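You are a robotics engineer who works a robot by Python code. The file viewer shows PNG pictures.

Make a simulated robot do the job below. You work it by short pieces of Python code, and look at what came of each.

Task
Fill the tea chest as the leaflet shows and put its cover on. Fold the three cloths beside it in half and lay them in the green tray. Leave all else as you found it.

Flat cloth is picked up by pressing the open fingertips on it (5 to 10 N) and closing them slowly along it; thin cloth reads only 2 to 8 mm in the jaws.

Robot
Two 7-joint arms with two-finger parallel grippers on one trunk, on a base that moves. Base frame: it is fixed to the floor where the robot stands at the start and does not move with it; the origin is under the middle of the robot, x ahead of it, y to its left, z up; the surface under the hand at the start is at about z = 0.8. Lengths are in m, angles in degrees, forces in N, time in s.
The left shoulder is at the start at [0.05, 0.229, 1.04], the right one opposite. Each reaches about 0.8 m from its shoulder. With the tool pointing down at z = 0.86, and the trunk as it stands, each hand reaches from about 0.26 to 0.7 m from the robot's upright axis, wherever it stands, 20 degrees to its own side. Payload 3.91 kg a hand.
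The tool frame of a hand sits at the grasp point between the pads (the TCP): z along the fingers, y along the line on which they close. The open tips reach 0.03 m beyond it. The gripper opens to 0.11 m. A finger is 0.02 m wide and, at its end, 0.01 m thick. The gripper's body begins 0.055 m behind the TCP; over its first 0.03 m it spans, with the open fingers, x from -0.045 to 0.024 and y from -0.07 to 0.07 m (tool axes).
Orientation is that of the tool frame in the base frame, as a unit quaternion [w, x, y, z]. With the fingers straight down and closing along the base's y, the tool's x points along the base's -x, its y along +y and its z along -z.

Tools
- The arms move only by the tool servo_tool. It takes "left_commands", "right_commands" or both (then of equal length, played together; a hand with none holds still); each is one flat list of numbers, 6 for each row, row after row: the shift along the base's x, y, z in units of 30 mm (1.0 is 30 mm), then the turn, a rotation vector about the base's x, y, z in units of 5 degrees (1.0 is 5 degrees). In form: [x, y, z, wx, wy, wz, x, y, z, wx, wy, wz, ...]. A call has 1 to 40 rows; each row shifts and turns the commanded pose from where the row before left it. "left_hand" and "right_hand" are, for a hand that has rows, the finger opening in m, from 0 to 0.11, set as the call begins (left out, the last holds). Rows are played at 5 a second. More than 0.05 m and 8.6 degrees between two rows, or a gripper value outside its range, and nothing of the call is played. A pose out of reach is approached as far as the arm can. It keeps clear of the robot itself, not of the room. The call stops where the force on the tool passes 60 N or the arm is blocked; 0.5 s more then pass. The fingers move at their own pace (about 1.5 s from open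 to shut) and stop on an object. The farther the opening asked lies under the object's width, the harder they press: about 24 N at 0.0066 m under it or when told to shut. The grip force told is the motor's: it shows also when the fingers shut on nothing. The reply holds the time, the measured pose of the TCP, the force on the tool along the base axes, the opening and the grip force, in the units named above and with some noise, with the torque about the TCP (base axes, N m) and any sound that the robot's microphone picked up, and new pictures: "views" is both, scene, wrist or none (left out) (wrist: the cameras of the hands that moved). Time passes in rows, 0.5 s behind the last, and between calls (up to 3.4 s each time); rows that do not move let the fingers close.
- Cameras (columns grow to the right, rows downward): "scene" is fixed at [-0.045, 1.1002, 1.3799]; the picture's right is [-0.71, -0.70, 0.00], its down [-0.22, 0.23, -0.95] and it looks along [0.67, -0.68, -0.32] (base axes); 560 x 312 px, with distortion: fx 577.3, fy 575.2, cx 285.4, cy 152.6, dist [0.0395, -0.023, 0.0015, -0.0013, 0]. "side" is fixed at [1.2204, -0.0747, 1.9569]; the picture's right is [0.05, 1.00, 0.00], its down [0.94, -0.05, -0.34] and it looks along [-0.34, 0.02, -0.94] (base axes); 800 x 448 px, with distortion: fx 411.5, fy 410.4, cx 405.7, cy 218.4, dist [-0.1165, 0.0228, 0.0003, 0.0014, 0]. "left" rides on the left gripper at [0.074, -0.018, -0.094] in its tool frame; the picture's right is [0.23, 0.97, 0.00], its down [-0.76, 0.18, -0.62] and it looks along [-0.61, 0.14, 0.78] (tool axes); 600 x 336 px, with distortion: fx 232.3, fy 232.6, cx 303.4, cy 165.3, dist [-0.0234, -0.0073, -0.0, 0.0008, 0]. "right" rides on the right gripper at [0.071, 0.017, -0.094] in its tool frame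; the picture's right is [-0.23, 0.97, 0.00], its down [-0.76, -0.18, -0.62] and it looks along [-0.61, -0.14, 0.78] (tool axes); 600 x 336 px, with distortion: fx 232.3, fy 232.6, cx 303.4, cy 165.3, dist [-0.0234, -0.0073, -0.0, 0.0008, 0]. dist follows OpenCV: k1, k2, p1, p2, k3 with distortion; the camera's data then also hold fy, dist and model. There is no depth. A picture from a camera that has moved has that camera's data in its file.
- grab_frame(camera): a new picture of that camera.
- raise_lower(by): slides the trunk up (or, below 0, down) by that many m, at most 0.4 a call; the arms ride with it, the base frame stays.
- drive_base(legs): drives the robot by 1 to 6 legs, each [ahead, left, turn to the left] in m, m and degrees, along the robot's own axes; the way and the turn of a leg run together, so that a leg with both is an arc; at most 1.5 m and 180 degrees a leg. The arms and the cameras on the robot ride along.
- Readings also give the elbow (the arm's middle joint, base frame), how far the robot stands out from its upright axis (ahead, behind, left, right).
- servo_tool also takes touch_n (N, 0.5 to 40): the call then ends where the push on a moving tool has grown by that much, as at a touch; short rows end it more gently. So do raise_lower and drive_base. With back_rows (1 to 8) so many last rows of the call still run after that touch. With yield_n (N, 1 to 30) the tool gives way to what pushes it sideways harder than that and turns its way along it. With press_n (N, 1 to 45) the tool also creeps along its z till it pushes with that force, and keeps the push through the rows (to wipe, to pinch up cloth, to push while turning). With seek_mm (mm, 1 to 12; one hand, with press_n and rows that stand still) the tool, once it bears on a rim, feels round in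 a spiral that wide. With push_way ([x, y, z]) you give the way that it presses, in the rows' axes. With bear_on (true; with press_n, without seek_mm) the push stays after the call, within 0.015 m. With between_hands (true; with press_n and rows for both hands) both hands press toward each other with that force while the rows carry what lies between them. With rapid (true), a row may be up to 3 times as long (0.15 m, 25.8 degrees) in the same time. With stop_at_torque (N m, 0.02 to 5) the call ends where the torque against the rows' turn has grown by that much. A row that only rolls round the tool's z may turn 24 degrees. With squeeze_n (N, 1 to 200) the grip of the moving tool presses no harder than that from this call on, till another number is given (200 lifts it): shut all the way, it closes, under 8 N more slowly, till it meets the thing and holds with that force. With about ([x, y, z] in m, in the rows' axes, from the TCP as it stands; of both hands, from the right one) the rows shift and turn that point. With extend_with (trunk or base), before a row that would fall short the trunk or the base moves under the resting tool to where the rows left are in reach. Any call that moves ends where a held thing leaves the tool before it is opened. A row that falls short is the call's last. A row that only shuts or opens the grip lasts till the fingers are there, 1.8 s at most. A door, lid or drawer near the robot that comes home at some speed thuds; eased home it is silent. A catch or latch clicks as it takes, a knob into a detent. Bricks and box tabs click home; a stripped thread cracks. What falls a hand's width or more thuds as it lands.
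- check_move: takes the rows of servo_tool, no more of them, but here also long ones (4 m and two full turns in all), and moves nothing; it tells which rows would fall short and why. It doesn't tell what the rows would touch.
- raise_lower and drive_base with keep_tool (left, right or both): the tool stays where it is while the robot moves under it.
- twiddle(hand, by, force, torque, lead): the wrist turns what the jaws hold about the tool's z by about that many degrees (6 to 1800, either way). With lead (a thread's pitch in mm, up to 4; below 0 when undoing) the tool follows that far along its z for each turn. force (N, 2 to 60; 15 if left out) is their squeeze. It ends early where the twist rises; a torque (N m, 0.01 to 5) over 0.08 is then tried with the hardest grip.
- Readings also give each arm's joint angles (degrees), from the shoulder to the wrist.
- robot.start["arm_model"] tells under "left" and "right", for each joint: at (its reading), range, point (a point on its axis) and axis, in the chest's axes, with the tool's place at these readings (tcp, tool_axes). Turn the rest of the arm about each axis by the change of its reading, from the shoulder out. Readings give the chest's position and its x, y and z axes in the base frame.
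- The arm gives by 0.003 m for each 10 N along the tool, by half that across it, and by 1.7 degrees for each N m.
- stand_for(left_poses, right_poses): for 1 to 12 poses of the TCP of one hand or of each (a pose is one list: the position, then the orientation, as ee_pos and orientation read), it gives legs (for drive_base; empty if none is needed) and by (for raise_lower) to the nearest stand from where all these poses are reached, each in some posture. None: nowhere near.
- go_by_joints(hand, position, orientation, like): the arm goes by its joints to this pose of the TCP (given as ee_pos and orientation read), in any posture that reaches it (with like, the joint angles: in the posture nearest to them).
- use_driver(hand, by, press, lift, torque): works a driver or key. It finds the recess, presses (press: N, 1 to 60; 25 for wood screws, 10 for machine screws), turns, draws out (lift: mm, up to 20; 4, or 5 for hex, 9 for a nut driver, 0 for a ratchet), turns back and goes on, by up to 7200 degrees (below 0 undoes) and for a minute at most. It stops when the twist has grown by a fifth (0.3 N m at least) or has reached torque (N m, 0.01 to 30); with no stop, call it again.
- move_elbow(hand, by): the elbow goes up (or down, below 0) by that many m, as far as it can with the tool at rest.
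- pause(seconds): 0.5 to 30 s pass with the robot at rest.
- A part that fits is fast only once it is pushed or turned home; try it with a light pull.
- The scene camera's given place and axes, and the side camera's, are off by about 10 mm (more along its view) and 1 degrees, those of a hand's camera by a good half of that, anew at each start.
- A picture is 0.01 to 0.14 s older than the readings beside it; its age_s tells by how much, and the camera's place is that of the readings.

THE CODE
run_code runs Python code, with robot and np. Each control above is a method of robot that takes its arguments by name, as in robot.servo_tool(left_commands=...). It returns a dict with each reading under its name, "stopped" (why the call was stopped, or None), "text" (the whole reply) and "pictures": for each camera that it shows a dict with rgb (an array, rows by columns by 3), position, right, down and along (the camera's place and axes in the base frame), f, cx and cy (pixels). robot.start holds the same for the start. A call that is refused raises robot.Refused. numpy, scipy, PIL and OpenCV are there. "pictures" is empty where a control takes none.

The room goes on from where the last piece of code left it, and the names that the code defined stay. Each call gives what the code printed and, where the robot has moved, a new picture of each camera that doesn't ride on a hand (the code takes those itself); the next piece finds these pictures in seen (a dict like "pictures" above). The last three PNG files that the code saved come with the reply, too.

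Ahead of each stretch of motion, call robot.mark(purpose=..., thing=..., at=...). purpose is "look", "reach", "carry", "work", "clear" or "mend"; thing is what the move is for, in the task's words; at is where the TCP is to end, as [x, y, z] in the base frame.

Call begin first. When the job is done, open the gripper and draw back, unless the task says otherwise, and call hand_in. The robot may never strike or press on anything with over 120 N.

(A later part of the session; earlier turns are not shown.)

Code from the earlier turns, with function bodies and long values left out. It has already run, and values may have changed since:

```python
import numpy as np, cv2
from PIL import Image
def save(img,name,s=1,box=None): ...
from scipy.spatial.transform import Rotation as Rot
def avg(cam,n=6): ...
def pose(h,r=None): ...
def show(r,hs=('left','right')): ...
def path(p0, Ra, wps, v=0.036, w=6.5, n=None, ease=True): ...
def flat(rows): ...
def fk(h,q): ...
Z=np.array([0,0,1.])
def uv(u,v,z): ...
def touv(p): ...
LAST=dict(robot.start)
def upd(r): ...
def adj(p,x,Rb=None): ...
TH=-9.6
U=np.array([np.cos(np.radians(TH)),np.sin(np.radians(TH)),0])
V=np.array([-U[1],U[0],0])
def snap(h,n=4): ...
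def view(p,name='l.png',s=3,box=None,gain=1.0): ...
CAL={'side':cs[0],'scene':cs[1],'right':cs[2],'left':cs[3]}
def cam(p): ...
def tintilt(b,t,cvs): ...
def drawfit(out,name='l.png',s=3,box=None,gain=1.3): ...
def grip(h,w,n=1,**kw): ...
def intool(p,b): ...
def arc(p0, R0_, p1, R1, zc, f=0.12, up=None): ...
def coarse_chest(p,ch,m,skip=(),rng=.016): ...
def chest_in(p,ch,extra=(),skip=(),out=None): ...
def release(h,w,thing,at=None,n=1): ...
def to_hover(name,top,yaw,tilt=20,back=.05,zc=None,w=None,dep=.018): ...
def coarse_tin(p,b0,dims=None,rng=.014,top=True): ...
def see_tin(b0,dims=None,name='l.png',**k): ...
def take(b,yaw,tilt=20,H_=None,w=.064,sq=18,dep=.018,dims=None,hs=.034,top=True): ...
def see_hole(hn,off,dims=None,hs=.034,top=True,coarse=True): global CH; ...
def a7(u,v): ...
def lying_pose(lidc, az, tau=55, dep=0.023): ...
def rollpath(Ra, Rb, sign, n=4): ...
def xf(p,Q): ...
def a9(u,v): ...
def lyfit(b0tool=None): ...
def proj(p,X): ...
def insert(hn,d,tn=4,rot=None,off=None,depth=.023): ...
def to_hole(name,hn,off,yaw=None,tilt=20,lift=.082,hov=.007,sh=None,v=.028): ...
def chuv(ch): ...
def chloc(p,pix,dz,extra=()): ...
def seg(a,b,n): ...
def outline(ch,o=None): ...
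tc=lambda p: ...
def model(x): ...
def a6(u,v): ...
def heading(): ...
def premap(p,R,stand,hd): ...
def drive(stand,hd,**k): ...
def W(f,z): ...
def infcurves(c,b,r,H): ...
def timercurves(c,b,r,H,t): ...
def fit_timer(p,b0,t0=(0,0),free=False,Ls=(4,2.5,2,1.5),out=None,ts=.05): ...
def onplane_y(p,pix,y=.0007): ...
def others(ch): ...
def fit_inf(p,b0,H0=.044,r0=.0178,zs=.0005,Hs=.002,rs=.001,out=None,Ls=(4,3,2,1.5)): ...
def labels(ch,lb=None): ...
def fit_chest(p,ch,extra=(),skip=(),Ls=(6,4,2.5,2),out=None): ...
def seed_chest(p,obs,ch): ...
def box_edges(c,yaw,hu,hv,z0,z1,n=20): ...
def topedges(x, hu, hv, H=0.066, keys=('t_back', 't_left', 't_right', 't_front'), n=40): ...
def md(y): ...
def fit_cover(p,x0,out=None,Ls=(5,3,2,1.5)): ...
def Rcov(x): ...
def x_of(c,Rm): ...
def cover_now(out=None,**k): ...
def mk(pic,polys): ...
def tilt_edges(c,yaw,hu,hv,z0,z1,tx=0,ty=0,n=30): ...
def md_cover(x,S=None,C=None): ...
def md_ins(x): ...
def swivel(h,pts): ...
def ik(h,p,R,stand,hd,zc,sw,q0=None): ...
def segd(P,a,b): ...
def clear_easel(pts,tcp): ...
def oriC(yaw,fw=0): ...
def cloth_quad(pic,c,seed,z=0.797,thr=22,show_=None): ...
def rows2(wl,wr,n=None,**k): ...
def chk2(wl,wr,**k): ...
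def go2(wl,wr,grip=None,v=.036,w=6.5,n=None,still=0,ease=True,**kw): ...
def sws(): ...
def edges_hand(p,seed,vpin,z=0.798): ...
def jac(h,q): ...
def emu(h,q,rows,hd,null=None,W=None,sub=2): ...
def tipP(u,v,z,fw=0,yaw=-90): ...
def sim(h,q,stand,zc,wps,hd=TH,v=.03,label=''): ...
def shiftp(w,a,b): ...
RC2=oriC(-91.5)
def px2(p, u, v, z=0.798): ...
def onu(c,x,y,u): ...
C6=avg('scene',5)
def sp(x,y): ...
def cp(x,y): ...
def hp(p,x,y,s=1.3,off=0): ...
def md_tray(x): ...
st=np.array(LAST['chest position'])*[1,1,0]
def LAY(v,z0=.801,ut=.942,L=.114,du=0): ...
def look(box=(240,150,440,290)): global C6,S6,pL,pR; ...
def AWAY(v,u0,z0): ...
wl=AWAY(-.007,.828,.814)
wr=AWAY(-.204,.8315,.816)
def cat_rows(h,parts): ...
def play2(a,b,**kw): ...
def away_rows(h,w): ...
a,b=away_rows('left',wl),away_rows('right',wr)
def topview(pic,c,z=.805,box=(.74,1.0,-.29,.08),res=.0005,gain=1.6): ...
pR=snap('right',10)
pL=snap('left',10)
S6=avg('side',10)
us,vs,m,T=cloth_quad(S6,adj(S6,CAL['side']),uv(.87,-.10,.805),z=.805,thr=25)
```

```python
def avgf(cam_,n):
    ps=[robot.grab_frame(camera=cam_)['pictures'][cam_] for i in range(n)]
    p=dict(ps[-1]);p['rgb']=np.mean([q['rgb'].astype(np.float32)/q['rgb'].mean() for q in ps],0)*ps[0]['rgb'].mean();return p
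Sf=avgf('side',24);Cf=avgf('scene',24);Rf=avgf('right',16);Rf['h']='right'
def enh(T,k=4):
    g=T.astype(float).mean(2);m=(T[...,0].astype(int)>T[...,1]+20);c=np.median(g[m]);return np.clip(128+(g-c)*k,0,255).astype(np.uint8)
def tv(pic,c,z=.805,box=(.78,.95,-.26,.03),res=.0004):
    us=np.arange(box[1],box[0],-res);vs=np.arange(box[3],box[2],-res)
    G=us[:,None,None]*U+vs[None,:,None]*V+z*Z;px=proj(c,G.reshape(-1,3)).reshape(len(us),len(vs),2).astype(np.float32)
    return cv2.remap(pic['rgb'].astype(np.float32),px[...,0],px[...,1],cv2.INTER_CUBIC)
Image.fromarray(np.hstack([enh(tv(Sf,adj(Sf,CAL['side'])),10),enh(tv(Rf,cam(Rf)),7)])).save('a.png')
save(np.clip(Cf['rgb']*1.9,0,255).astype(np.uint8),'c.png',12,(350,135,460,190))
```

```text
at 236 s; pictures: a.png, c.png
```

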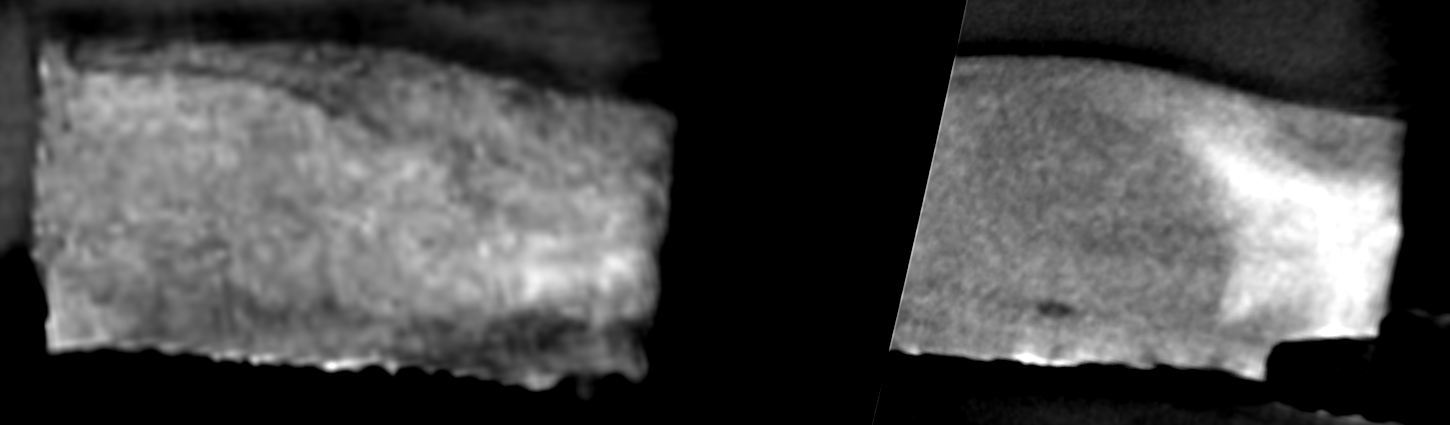

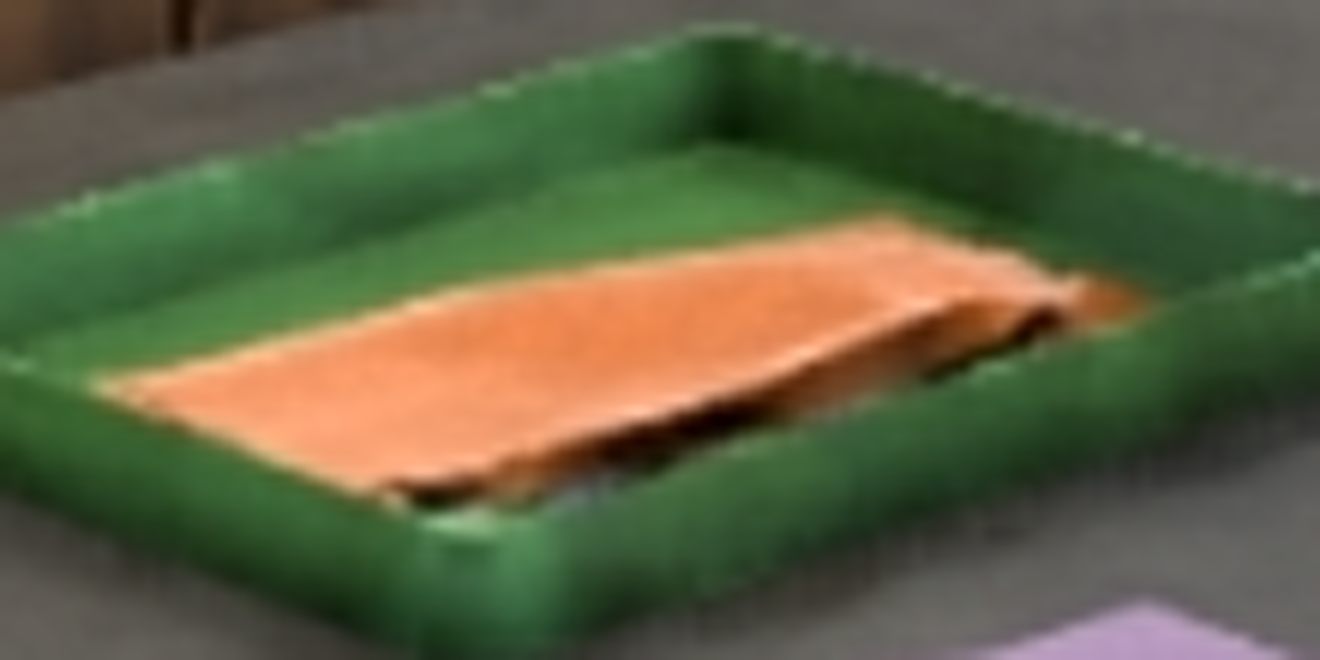

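```python
robot.mark(purpose='reach',thing='cream cloth',at=uv(.58,.415,.828).tolist())
r=drive(uv(.195,.23,0),TH)
pL=snap('left',5);pR=snap('right',5);save(np.hstack([np.rot90(pL['rgb'],2),np.rot90(pR['rgb'],2)]),'l.png',1.3)
print(touv(pL['tcp']),touv(pR['tcp']))
T1=edges_hand(pL,uv(.56,.38,.795),[.38,.40,.415,.43],z=.795);T2=edges_hand(pR,uv(.56,.25,.798),[.205,.22,.235,.25])
save(np.hstack([T1,T2]),'a.png',2)
```

```text
leg [-0.07   0.322  0.13 ]
t 239.1 stopped None base [0.2303, 0.1926, -9.6] chest [0.2309, 0.1931, 1.2101]
  left [0.7821, 0.2886, 1.0045] yaw/roll/tilt [-99.2  -0.   -0.3] F [0.2, 0.2, -0.5] T [-0.04, 0.04, -0.01] w 0.0156 g 0.1 elb [0.5988, 0.519, 1.1329] q [71.6, 32.9, -64.5, 84.0, 72.5, -103.1, -43.9]
  right [0.7531, 0.0935, 1.0051] yaw/roll/tilt [-99.7   0.1  -0.1] F [-0.1, -0.4, -0.2] T [0.07, 0.0, 0.0] w 0.0158 g 0.0 elb [0.5381, -0.0992, 1.2799] q [104.8, 4.8, -118.3, 67.8, -64.9, 71.9, -34.9]
stand [0.1955 0.2289 1.2101] -0.04787586746435579
[0.723  0.415  1.0045] [0.727  0.2178 1.0051]
left u-edges [(0.38, 0.456, 0.703, 0.5795), (0.4, 0.457, 0.702, 0.5795), (0.415, 0.482, 0.702, 0.592), (0.43, 0.56, 0.702, 0.631)]
   v-edges [(0.46, 0.22, 0.411), (0.53, 0.22, 0.424), (0.56, 0.22, 0.43), (0.59, 0.22, 0.436), (0.66, 0.22, 0.441)]
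right u-edges [(0.205, 0.449, 0.698, 0.5735), (0.22, 0.45, 0.698, 0.574), (0.235, 0.453, 0.699, 0.576), (0.25, 0.455, 0.701, 0.578)]
   v-edges [(0.46, 0.197, 0.362), (0.53, 0.192, 0.34), (0.56, 0.188, 0.332), (0.59, 0.186, 0.324), (0.66, 0.189, 0.306)]
at 239 s; pictures: scene, side, l.png, a.png
```

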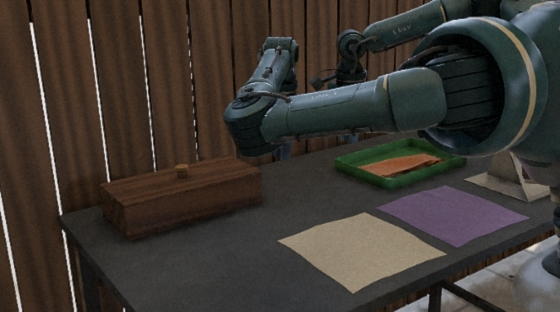

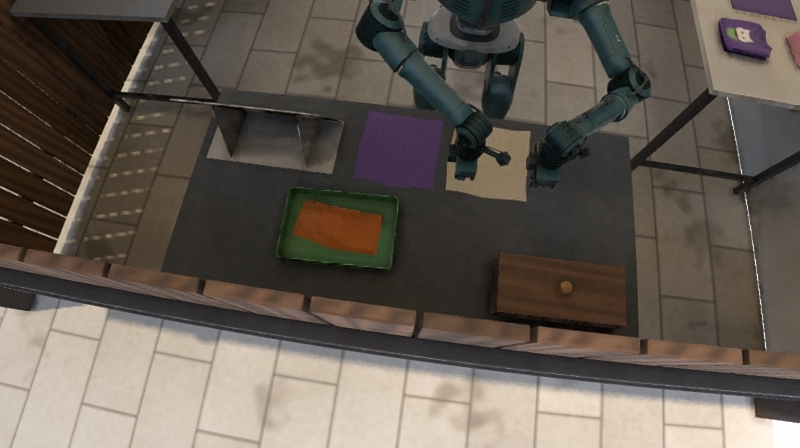

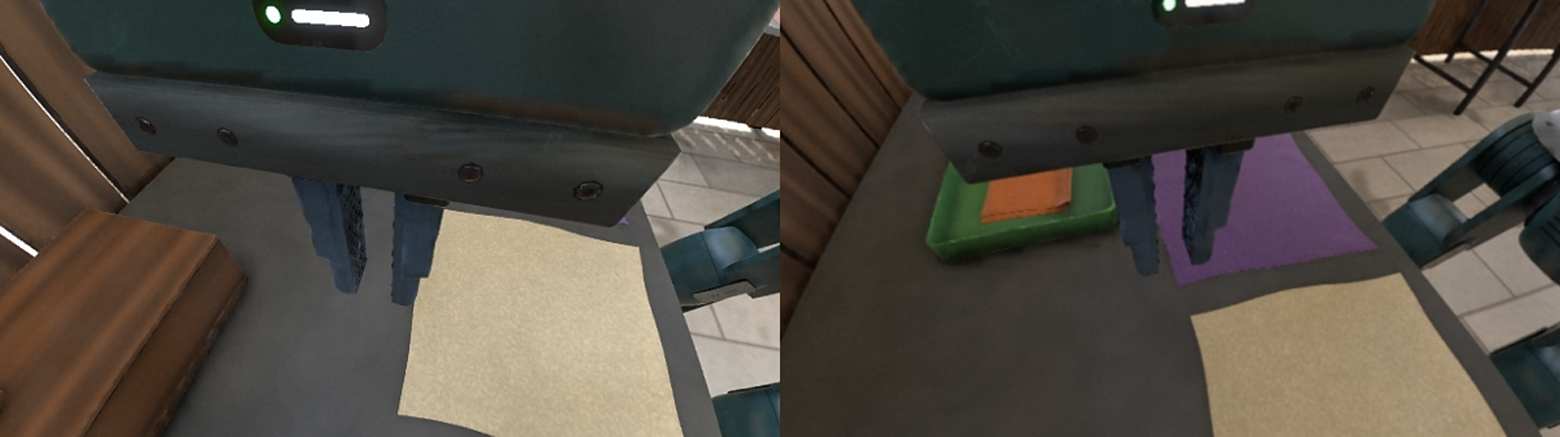

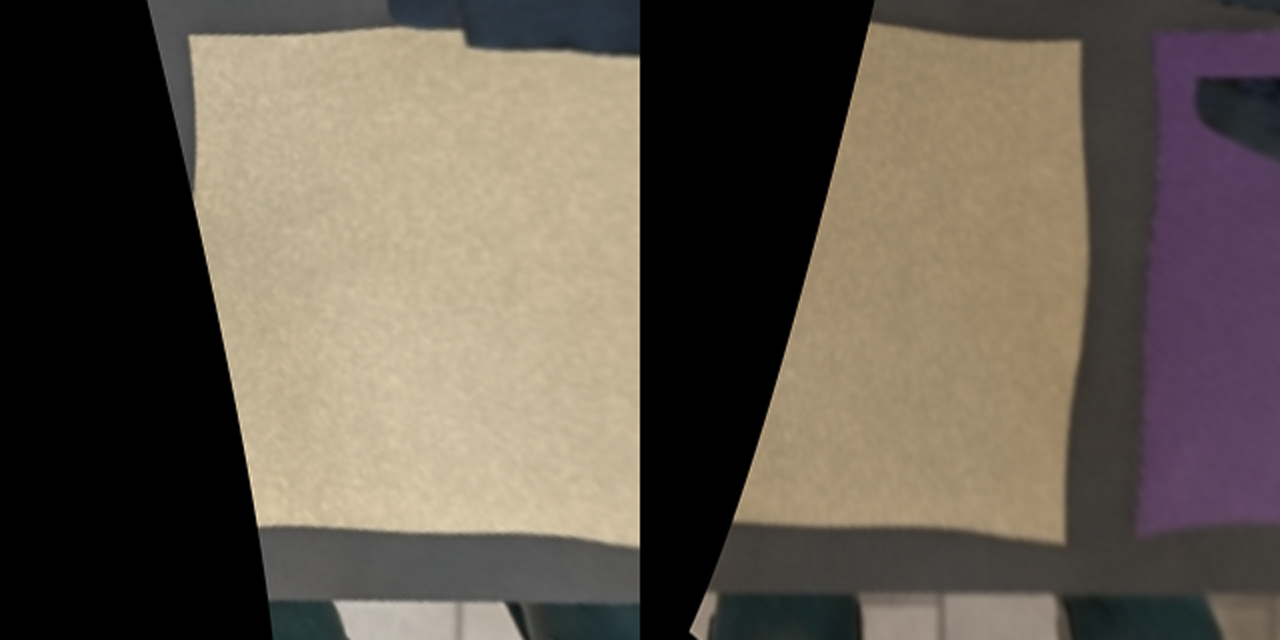

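```python
wl=[(uv(.63,.414,.95),RC2),(uv(.584,.414,.885),RC2),(uv(.5805,.414,.833),RC2)]
wr=[(uv(.628,.218,.952),RC2),(uv(.578,.218,.887),RC2),(uv(.5745,.218,.835),RC2)]
r=go2(wl,wr,v=.028,grip=.04)
pL=snap('left',4);pR=snap('right',4)
print(touv(pL['tcp']),touv(pR['tcp']))
T1=edges_hand(pL,uv(.52,.38,.795),[.425,.435],z=.796);T2=edges_hand(pR,uv(.52,.25,.798),[.205,.22,.235,.25],z=.799)
save(np.hstack([T1,T2]),'a.png',2);view(pL,'l.png',2);view(pR,'r.png',2)
```

```text
t 241.7 stopped None base [0.2303, 0.1928, -9.6] chest [0.2303, 0.1939, 1.2111]
  left [0.6413, 0.312, 0.8327] yaw/roll/tilt [-101.3    0.1   -0.1] F [0.3, -0.1, -0.3] T [0.01, 0.04, 0.01] w 0.0405 g 0.1 elb [0.5239, 0.586, 1.0581] q [47.1, 45.4, -73.2, 109.0, 57.5, -85.3, -31.1]
  right [0.6026, 0.1199, 0.8355] yaw/roll/tilt [-100.9   -0.1    0.2] F [0.2, -0.4, -0.3] T [0.05, 0.04, 0.02] w 0.0397 g 0.0 elb [0.545, -0.109, 1.2109] q [92.3, 6.0, -128.3, 96.2, -91.8, 52.1, 1.2]
  > left joints allow a turn about the tool's z of: [150.0, -240.0]
  > right joints allow a turn about the tool's z of: [170.0, -170.0]
  swivel [-15.4, 29.7]
[0.5803 0.4146 0.8327] [0.5742 0.2187 0.8355]
left u-edges [(0.425, 0.454, 0.679, 0.5665), (0.435, 0.453, 0.679, 0.566)]
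   v-edges [(0.49, 0.351, 0.45), (0.52, 0.353, 0.45), (0.55, 0.422, 0.449), (0.62, 0.347, 0.443)]
right u-edges [(0.205, 0.448, 0.679, 0.5635), (0.22, 0.449, 0.679, 0.564), (0.235, 0.451, 0.679, 0.565), (0.25, 0.454, 0.679, 0.5665)]
   v-edges [(0.49, 0.199, 0.323), (0.52, 0.203, 0.313), (0.55, 0.191, 0.305), (0.62, 0.19, 0.287)]
at 242 s; pictures: scene, side, a.png, l.png, r.png
```

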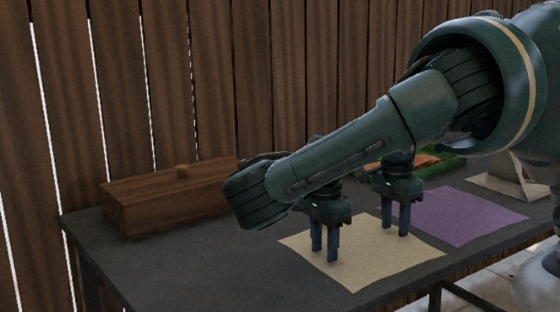

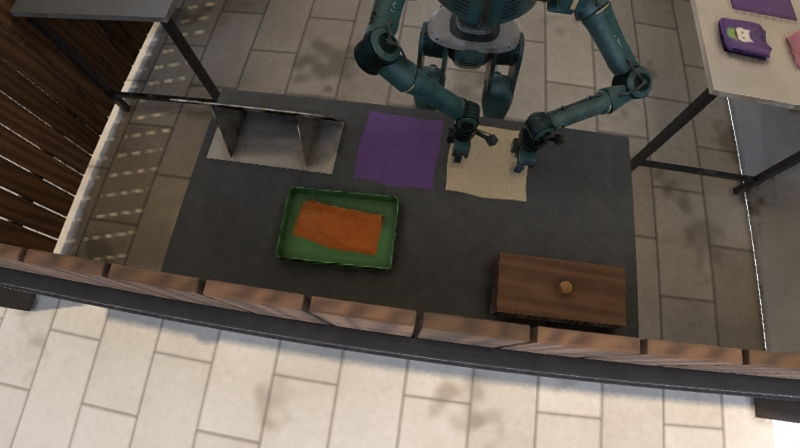

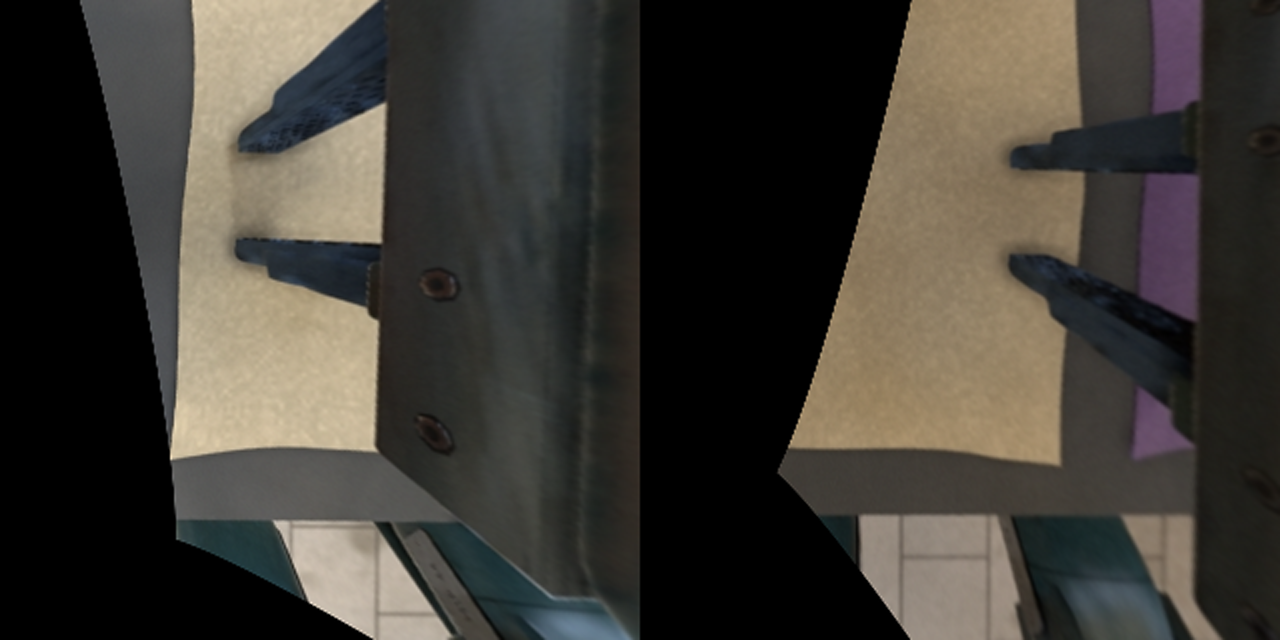

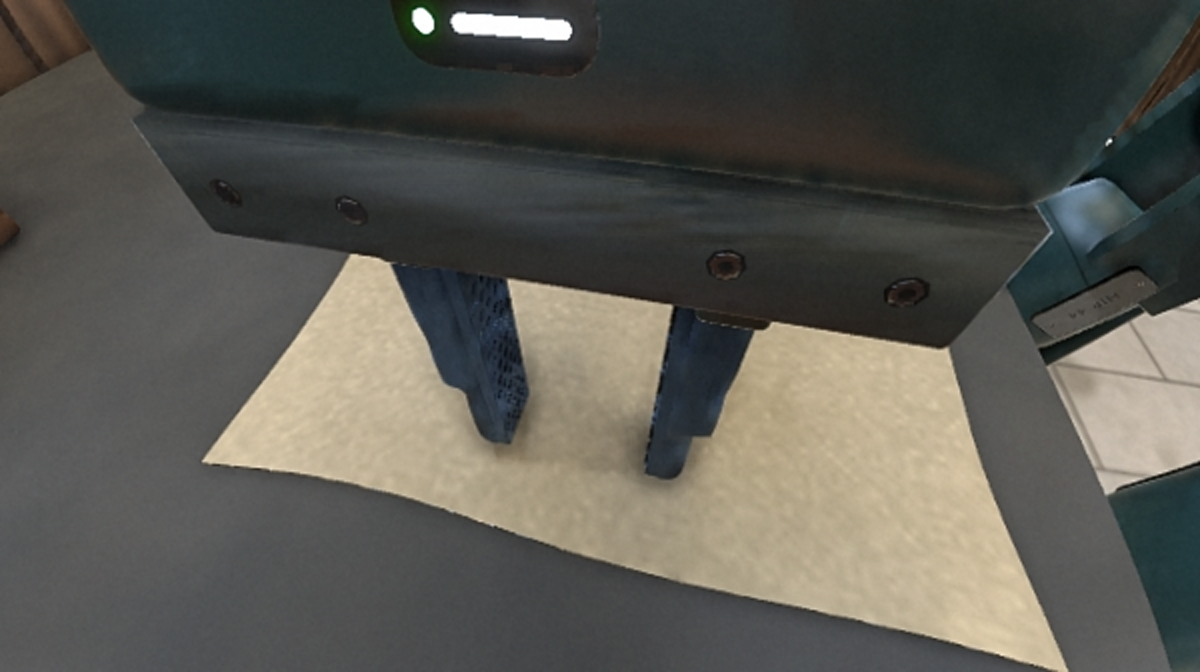

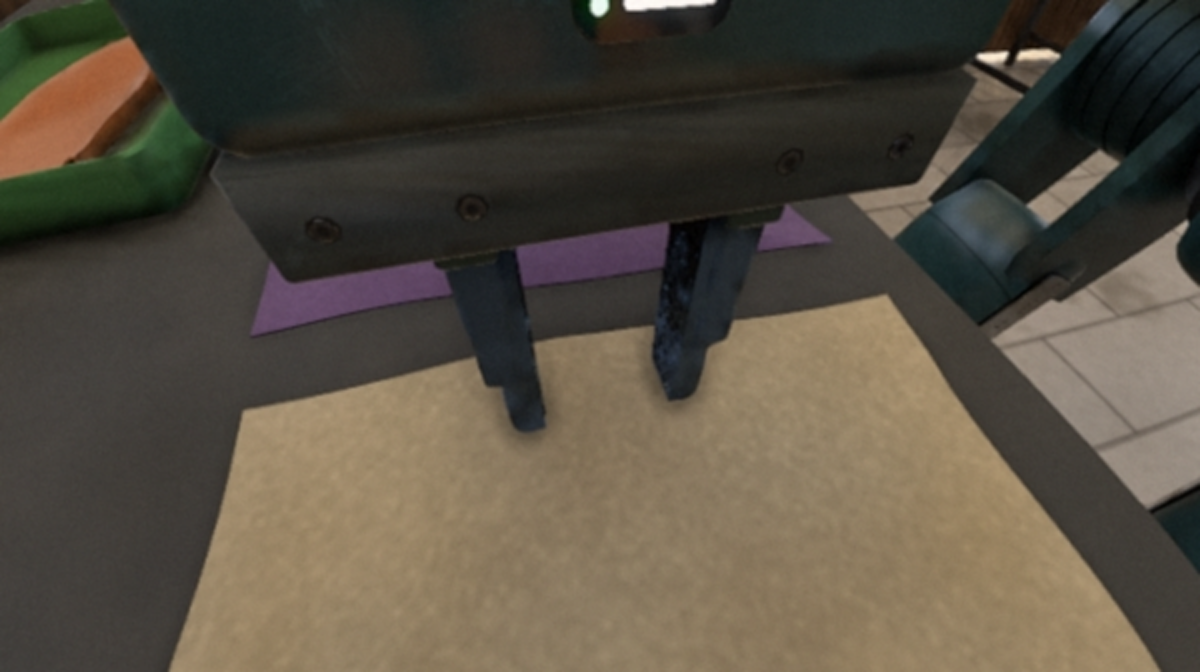

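```python
print('L',px2(pL,202,462,.797),'R',px2(pR,243,410,.799),px2(pR,887,295,.799))
robot.mark(purpose='work',thing='cream cloth (fold in half)',at=uv(.5805,.414,.828).tolist())
r=upd(robot.servo_tool(left_commands=[0.]*6*6,right_commands=[0.]*6*6,press_n=7));show(r)
r=upd(robot.servo_tool(left_commands=[0.]*6*3,right_commands=[0.]*6*3,press_n=7,left_hand=0.0,right_hand=0.0,squeeze_n=7.5));show(r)
pL=snap('left',3);pR=snap('right',3);view(pL,'l.png',2);view(pR,'r.png',2)
S6=avg('side',5);C6=avg('scene',5);save(np.clip(C6['rgb']*1.3,0,255).astype(np.uint8),'c.png',6,(260,190,460,300))
```

```text
L [0.697  0.4461 0.797 ] R [0.6973 0.1915 0.799 ] [0.4468 0.1999 0.799 ]
t 243.2 stopped None base [0.2303, 0.1928, -9.6] chest [0.2296, 0.194, 1.2107]
  left [0.6408, 0.3121, 0.8277] yaw/roll/tilt [-101.3   -0.    -0.3] F [0.1, 1.5, 8.1] T [0.12, 0.19, -0.04] w 0.0393 g 0.0 elb [0.5241, 0.585, 1.0549] q [46.7, 45.0, -73.4, 108.3, 57.0, -85.0, -31.3]
  right [0.6029, 0.1199, 0.8304] yaw/roll/tilt [-100.9    0.     0.3] F [-0.3, -0.8, 4.8] T [0.02, 0.02, 0.0] w 0.0397 g 0.0 elb [0.545, -0.1071, 1.207] q [91.7, 5.7, -128.6, 95.5, -92.3, 51.8, 1.2]
  > left joints allow a turn about the tool's z of: [150.0, -250.0]
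  > right joints allow a turn about the tool's z of: [170.0, -170.0]
t 247.4 stopped None base [0.2303, 0.1928, -9.6] chest [0.2297, 0.1939, 1.2107]
  left [0.6412, 0.311, 0.8276] yaw/roll/tilt [-100.9    0.3    0.1] F [0.5, 0.0, 8.3] T [0.04, 0.01, -0.01] w 0.0025 g 10.4 elb [0.5229, 0.5861, 1.0549] q [46.5, 45.2, -73.2, 108.5, 56.8, -84.5, -30.9]
  right [0.6025, 0.1201, 0.8304] yaw/roll/tilt [-101.1    0.2   -0. ] F [-0.1, -1.0, 5.9] T [0.03, 0.07, 0.02] w 0.0027 g 7.4 elb [0.5451, -0.1078, 1.207] q [91.6, 5.8, -128.6, 95.8, -92.8, 51.6, 2.0]
  > left joints allow a turn about the tool's z of: [150.0, -250.0]
  > right joints allow a turn about the tool's z of: [170.0, -170.0]
at 247 s; pictures: scene, side, l.png, r.png, c.png
```

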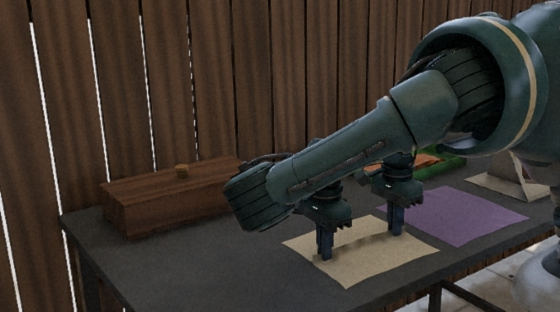

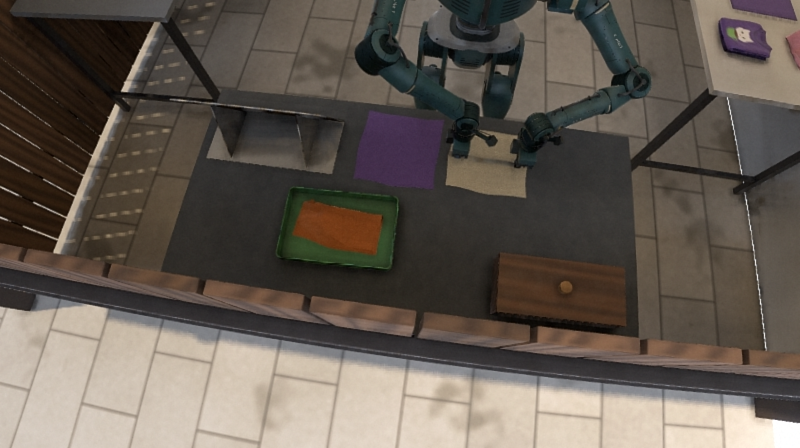

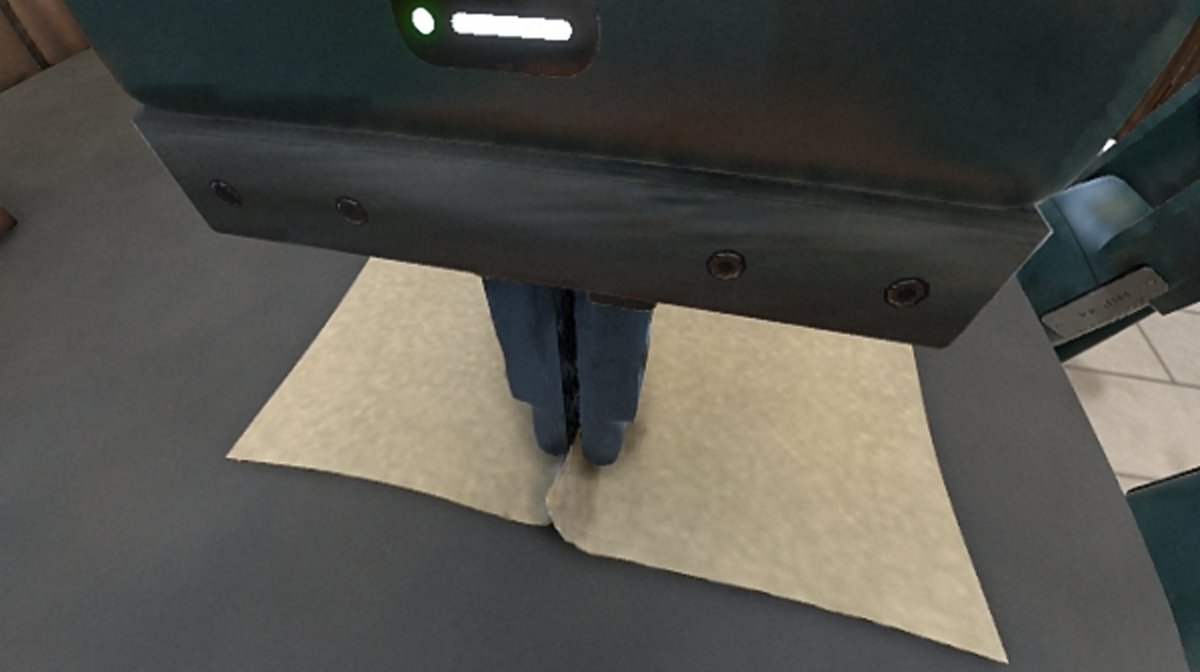

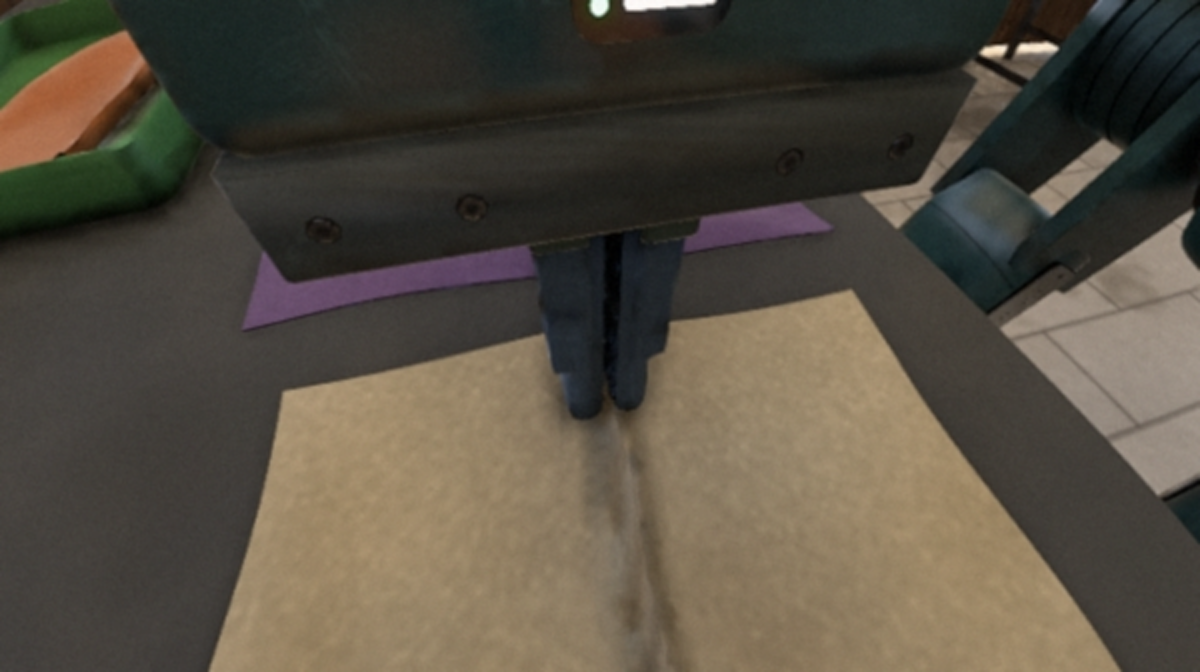

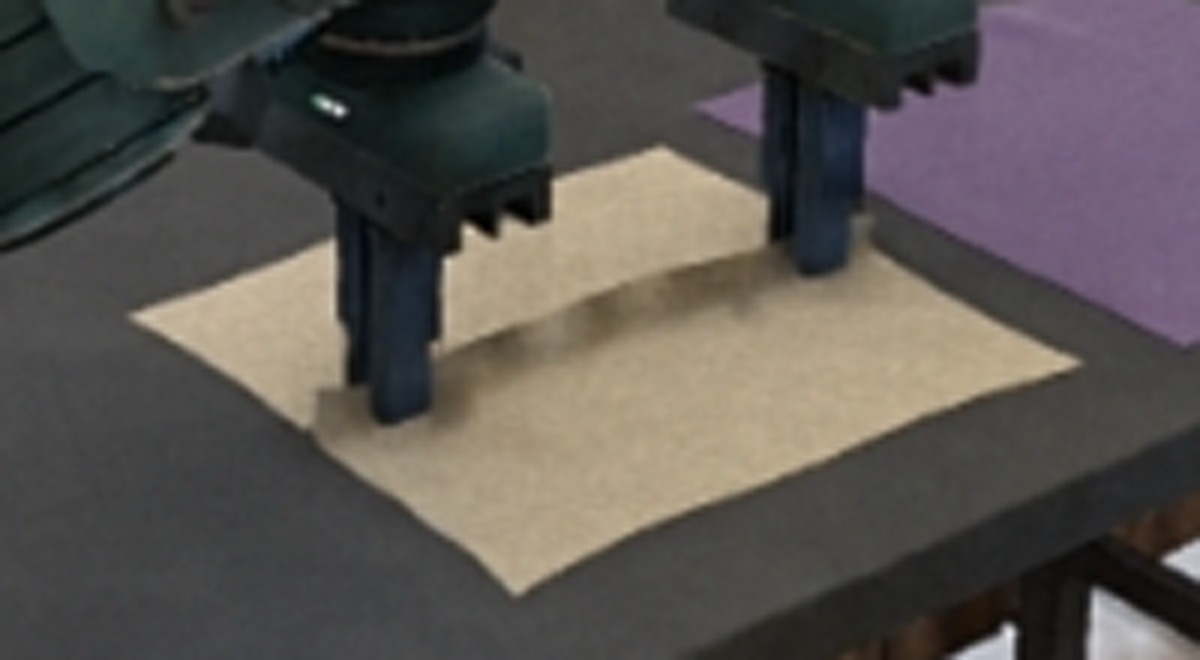

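```python
print('L',px2(pL,227,458,.797),px2(pL,1009,663,.797),'R',px2(pR,283,391,.799),px2(pR,852,290,.799))
stT=uv(.265,-.09,0);stO_=np.array(LAST['chest position'])*[1,1,0]
a_,b_=touv(pose('left')[0]),touv(pose('right')[0]);sp_=np.linalg.norm((a_-b_)[:2]);print(a_,b_,sp_)
vl=-.008;vr=vl-sp_-.0005
wl=[(uv(a_[0],a_[1],.875),RC2),tipP(.595,a_[1]-.003,.935,1,-90.5),tipP(.69,a_[1]-.035,.995,7)]+shiftp([tipP(.95,vl,1.015,22)],stT,stO_)
wr=[(uv(b_[0],b_[1],.8775),RC2),tipP(.593,a_[1]-.003-sp_,.9375,1,-90.5),tipP(.69,a_[1]-.035-sp_,.9975,7)]+shiftp([tipP(.95,vr,1.0175,22)],stT,stO_)
a,b=rows2(wl,wr,v=.024);print(len(a),robot.check_move(left_commands=flat(a),right_commands=flat(b))['text'])
print('spacing',np.round(np.linalg.norm((pose('left')[0]+np.cumsum(a[:,:3],0)*.03)-(pose('right')[0]+np.cumsum(b[:,:3],0)*.03),axis=1),4))
robot.mark(purpose='carry',thing='cream cloth',at=uv(.835,vl,.855).tolist())
r=play2(a,b)
pL=snap('left',3);pR=snap('right',3);save(np.hstack([np.rot90(pL['rgb'],2),np.rot90(pR['rgb'],2)]),'l.png',1.3)
```

```text
L [0.6853 0.444  0.797 ] [0.4693 0.4539 0.797 ] R [0.6816 0.1899 0.799 ] [0.4648 0.199  0.799 ]
[0.5804 0.4136 0.8276] [0.574  0.2189 0.8304] 0.19478321282903208
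21 every row is in reach
spacing [0.1948 0.1948 0.1948 0.1948 0.1948 0.1948 0.1948 0.1948 0.1947 0.1946
 0.1945 0.1946 0.1946 0.1946 0.1947 0.1947 0.1948 0.195  0.1951 0.1952
 0.1953]
t 252.1 stopped None base [0.2303, 0.1928, -9.6] chest [0.2307, 0.1937, 1.2099]
  left [0.908, 0.1627, 1.0389] yaw/roll/tilt [-99.9  21.7  -0.2] F [0.1, 0.5, -0.4] T [-0.07, 0.03, -0.03] w 0.0025 g 10.5 elb [0.6248, 0.383, 1.1741] q [82.0, 7.7, -69.3, 49.0, 57.6, -82.1, -52.1]
  right [0.8748, -0.0309, 1.0415] yaw/roll/tilt [-99.4  21.8  -0.1] F [0.1, -0.5, -0.3] T [0.07, 0.02, 0.03] w 0.0025 g 7.3 elb [0.5319, -0.136, 1.264] q [101.8, 11.8, -115.1, 52.8, -81.0, 62.4, -49.2]
  > left joints allow a turn about the tool's z of: [120.0, -250.0]
  > right joints allow a turn about the tool's z of: [230.0, -120.0]
  swivel [-21.1, 25.3]
at 253 s; pictures: scene, side, l.png
```

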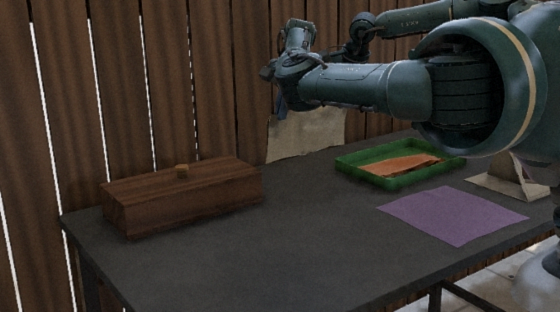

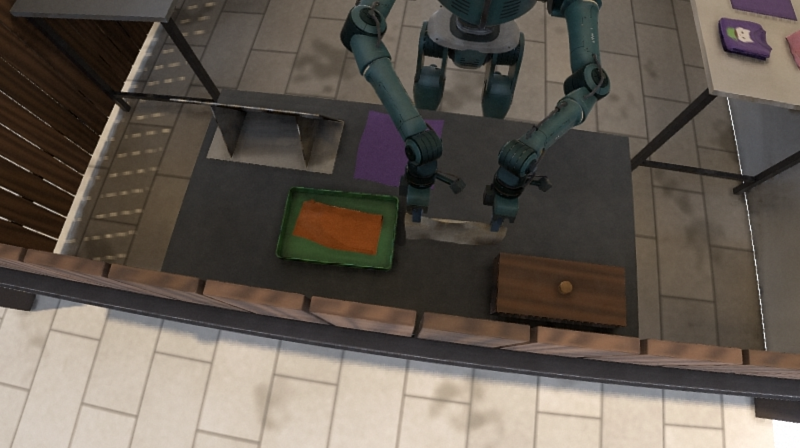

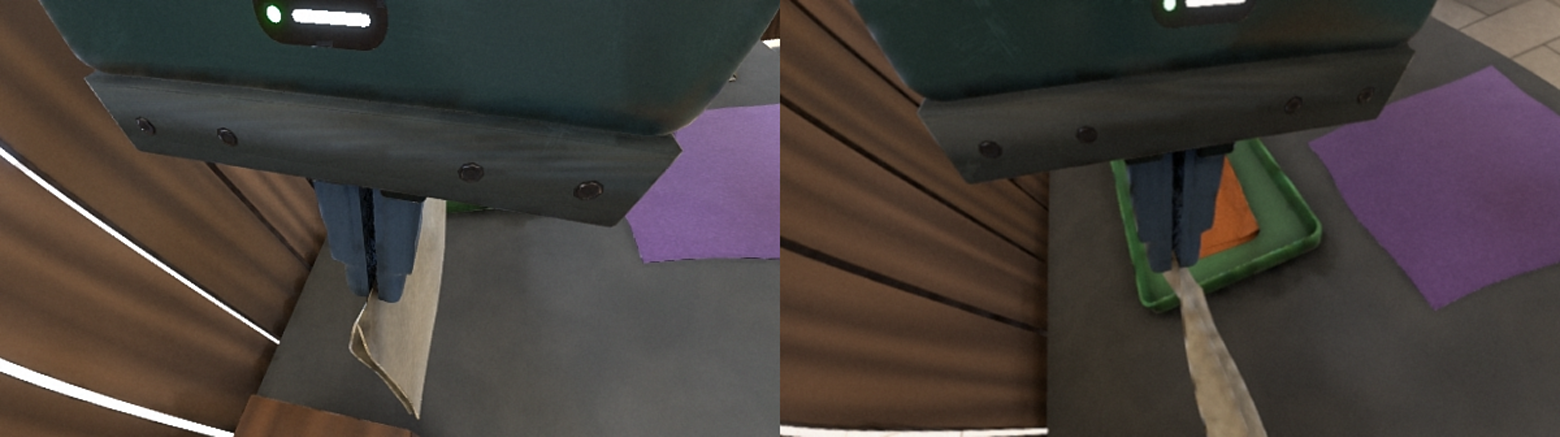

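```python
r=drive(stT,TH)
st=np.array(LAST['chest position'])*[1,1,0]
print(touv(pose('left')[0]),touv(pose('right')[0]),sws())
look((190,70,450,300))
def LAY2(v,z0,ze,ut=.945,L=.112,du=0):
    ut=ut+du
    return [tipP(ut,v,z0+L+.03,21),tipP(ut-.008,v,z0+L,19),tipP(ut-.037,v,z0+L-.035,14),tipP(ut-.075,v,ze+.024,7),tipP(ut-.108,v,ze,2)]
wl=LAY2(-.010,.804,.824);wr=LAY2(-.010-.195,.8065,.8265)
q=sim('right',LAST['right_joint angles'],st,1.21,wr,label='lay',v=.015)
q=sim('right',q,st,1.21,AWAY(-.205,.837,.8265),label='away',v=.015)
```

```text
leg [ 0.07  -0.319  0.042]
t 256.3 stopped None base [0.2448, -0.1287, -9.7] chest [0.2457, -0.1328, 1.2102]
  left [0.9226, -0.164, 1.0398] yaw/roll/tilt [-99.9  21.7  -0.2] F [0.1, 0.1, -0.5] T [-0.03, 0.02, -0.01] w 0.0025 g 10.5 elb [0.641, 0.0561, 1.1741] q [82.0, 7.9, -69.3, 49.3, 57.6, -82.2, -52.0]
  right [0.8895, -0.3583, 1.0422] yaw/roll/tilt [-99.6  21.8  -0.1] F [0.2, -0.4, 0.1] T [0.08, 0.04, 0.03] w 0.0025 g 7.9 elb [0.5471, -0.4642, 1.2649] q [101.8, 11.8, -115.2, 52.9, -81.0, 62.4, -49.1]
stand [ 0.2644 -0.09    1.2102] -0.12419012082161096
[ 0.937  -0.0078  1.0398] [ 0.9368 -0.2049  1.0422] [-21.1, 25.4]
  lay right sw [25. 26. 26. 26. 25. 25. 25.] clear 0.086 dmax 0.569 margin 28 j 3
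  away right sw [25. 25. 24. 24. 24. 24. 24.] clear 0.084 dmax 0.55 margin 28 j 3
at 257 s; pictures: scene, side, l.png, b.png, c.png
```

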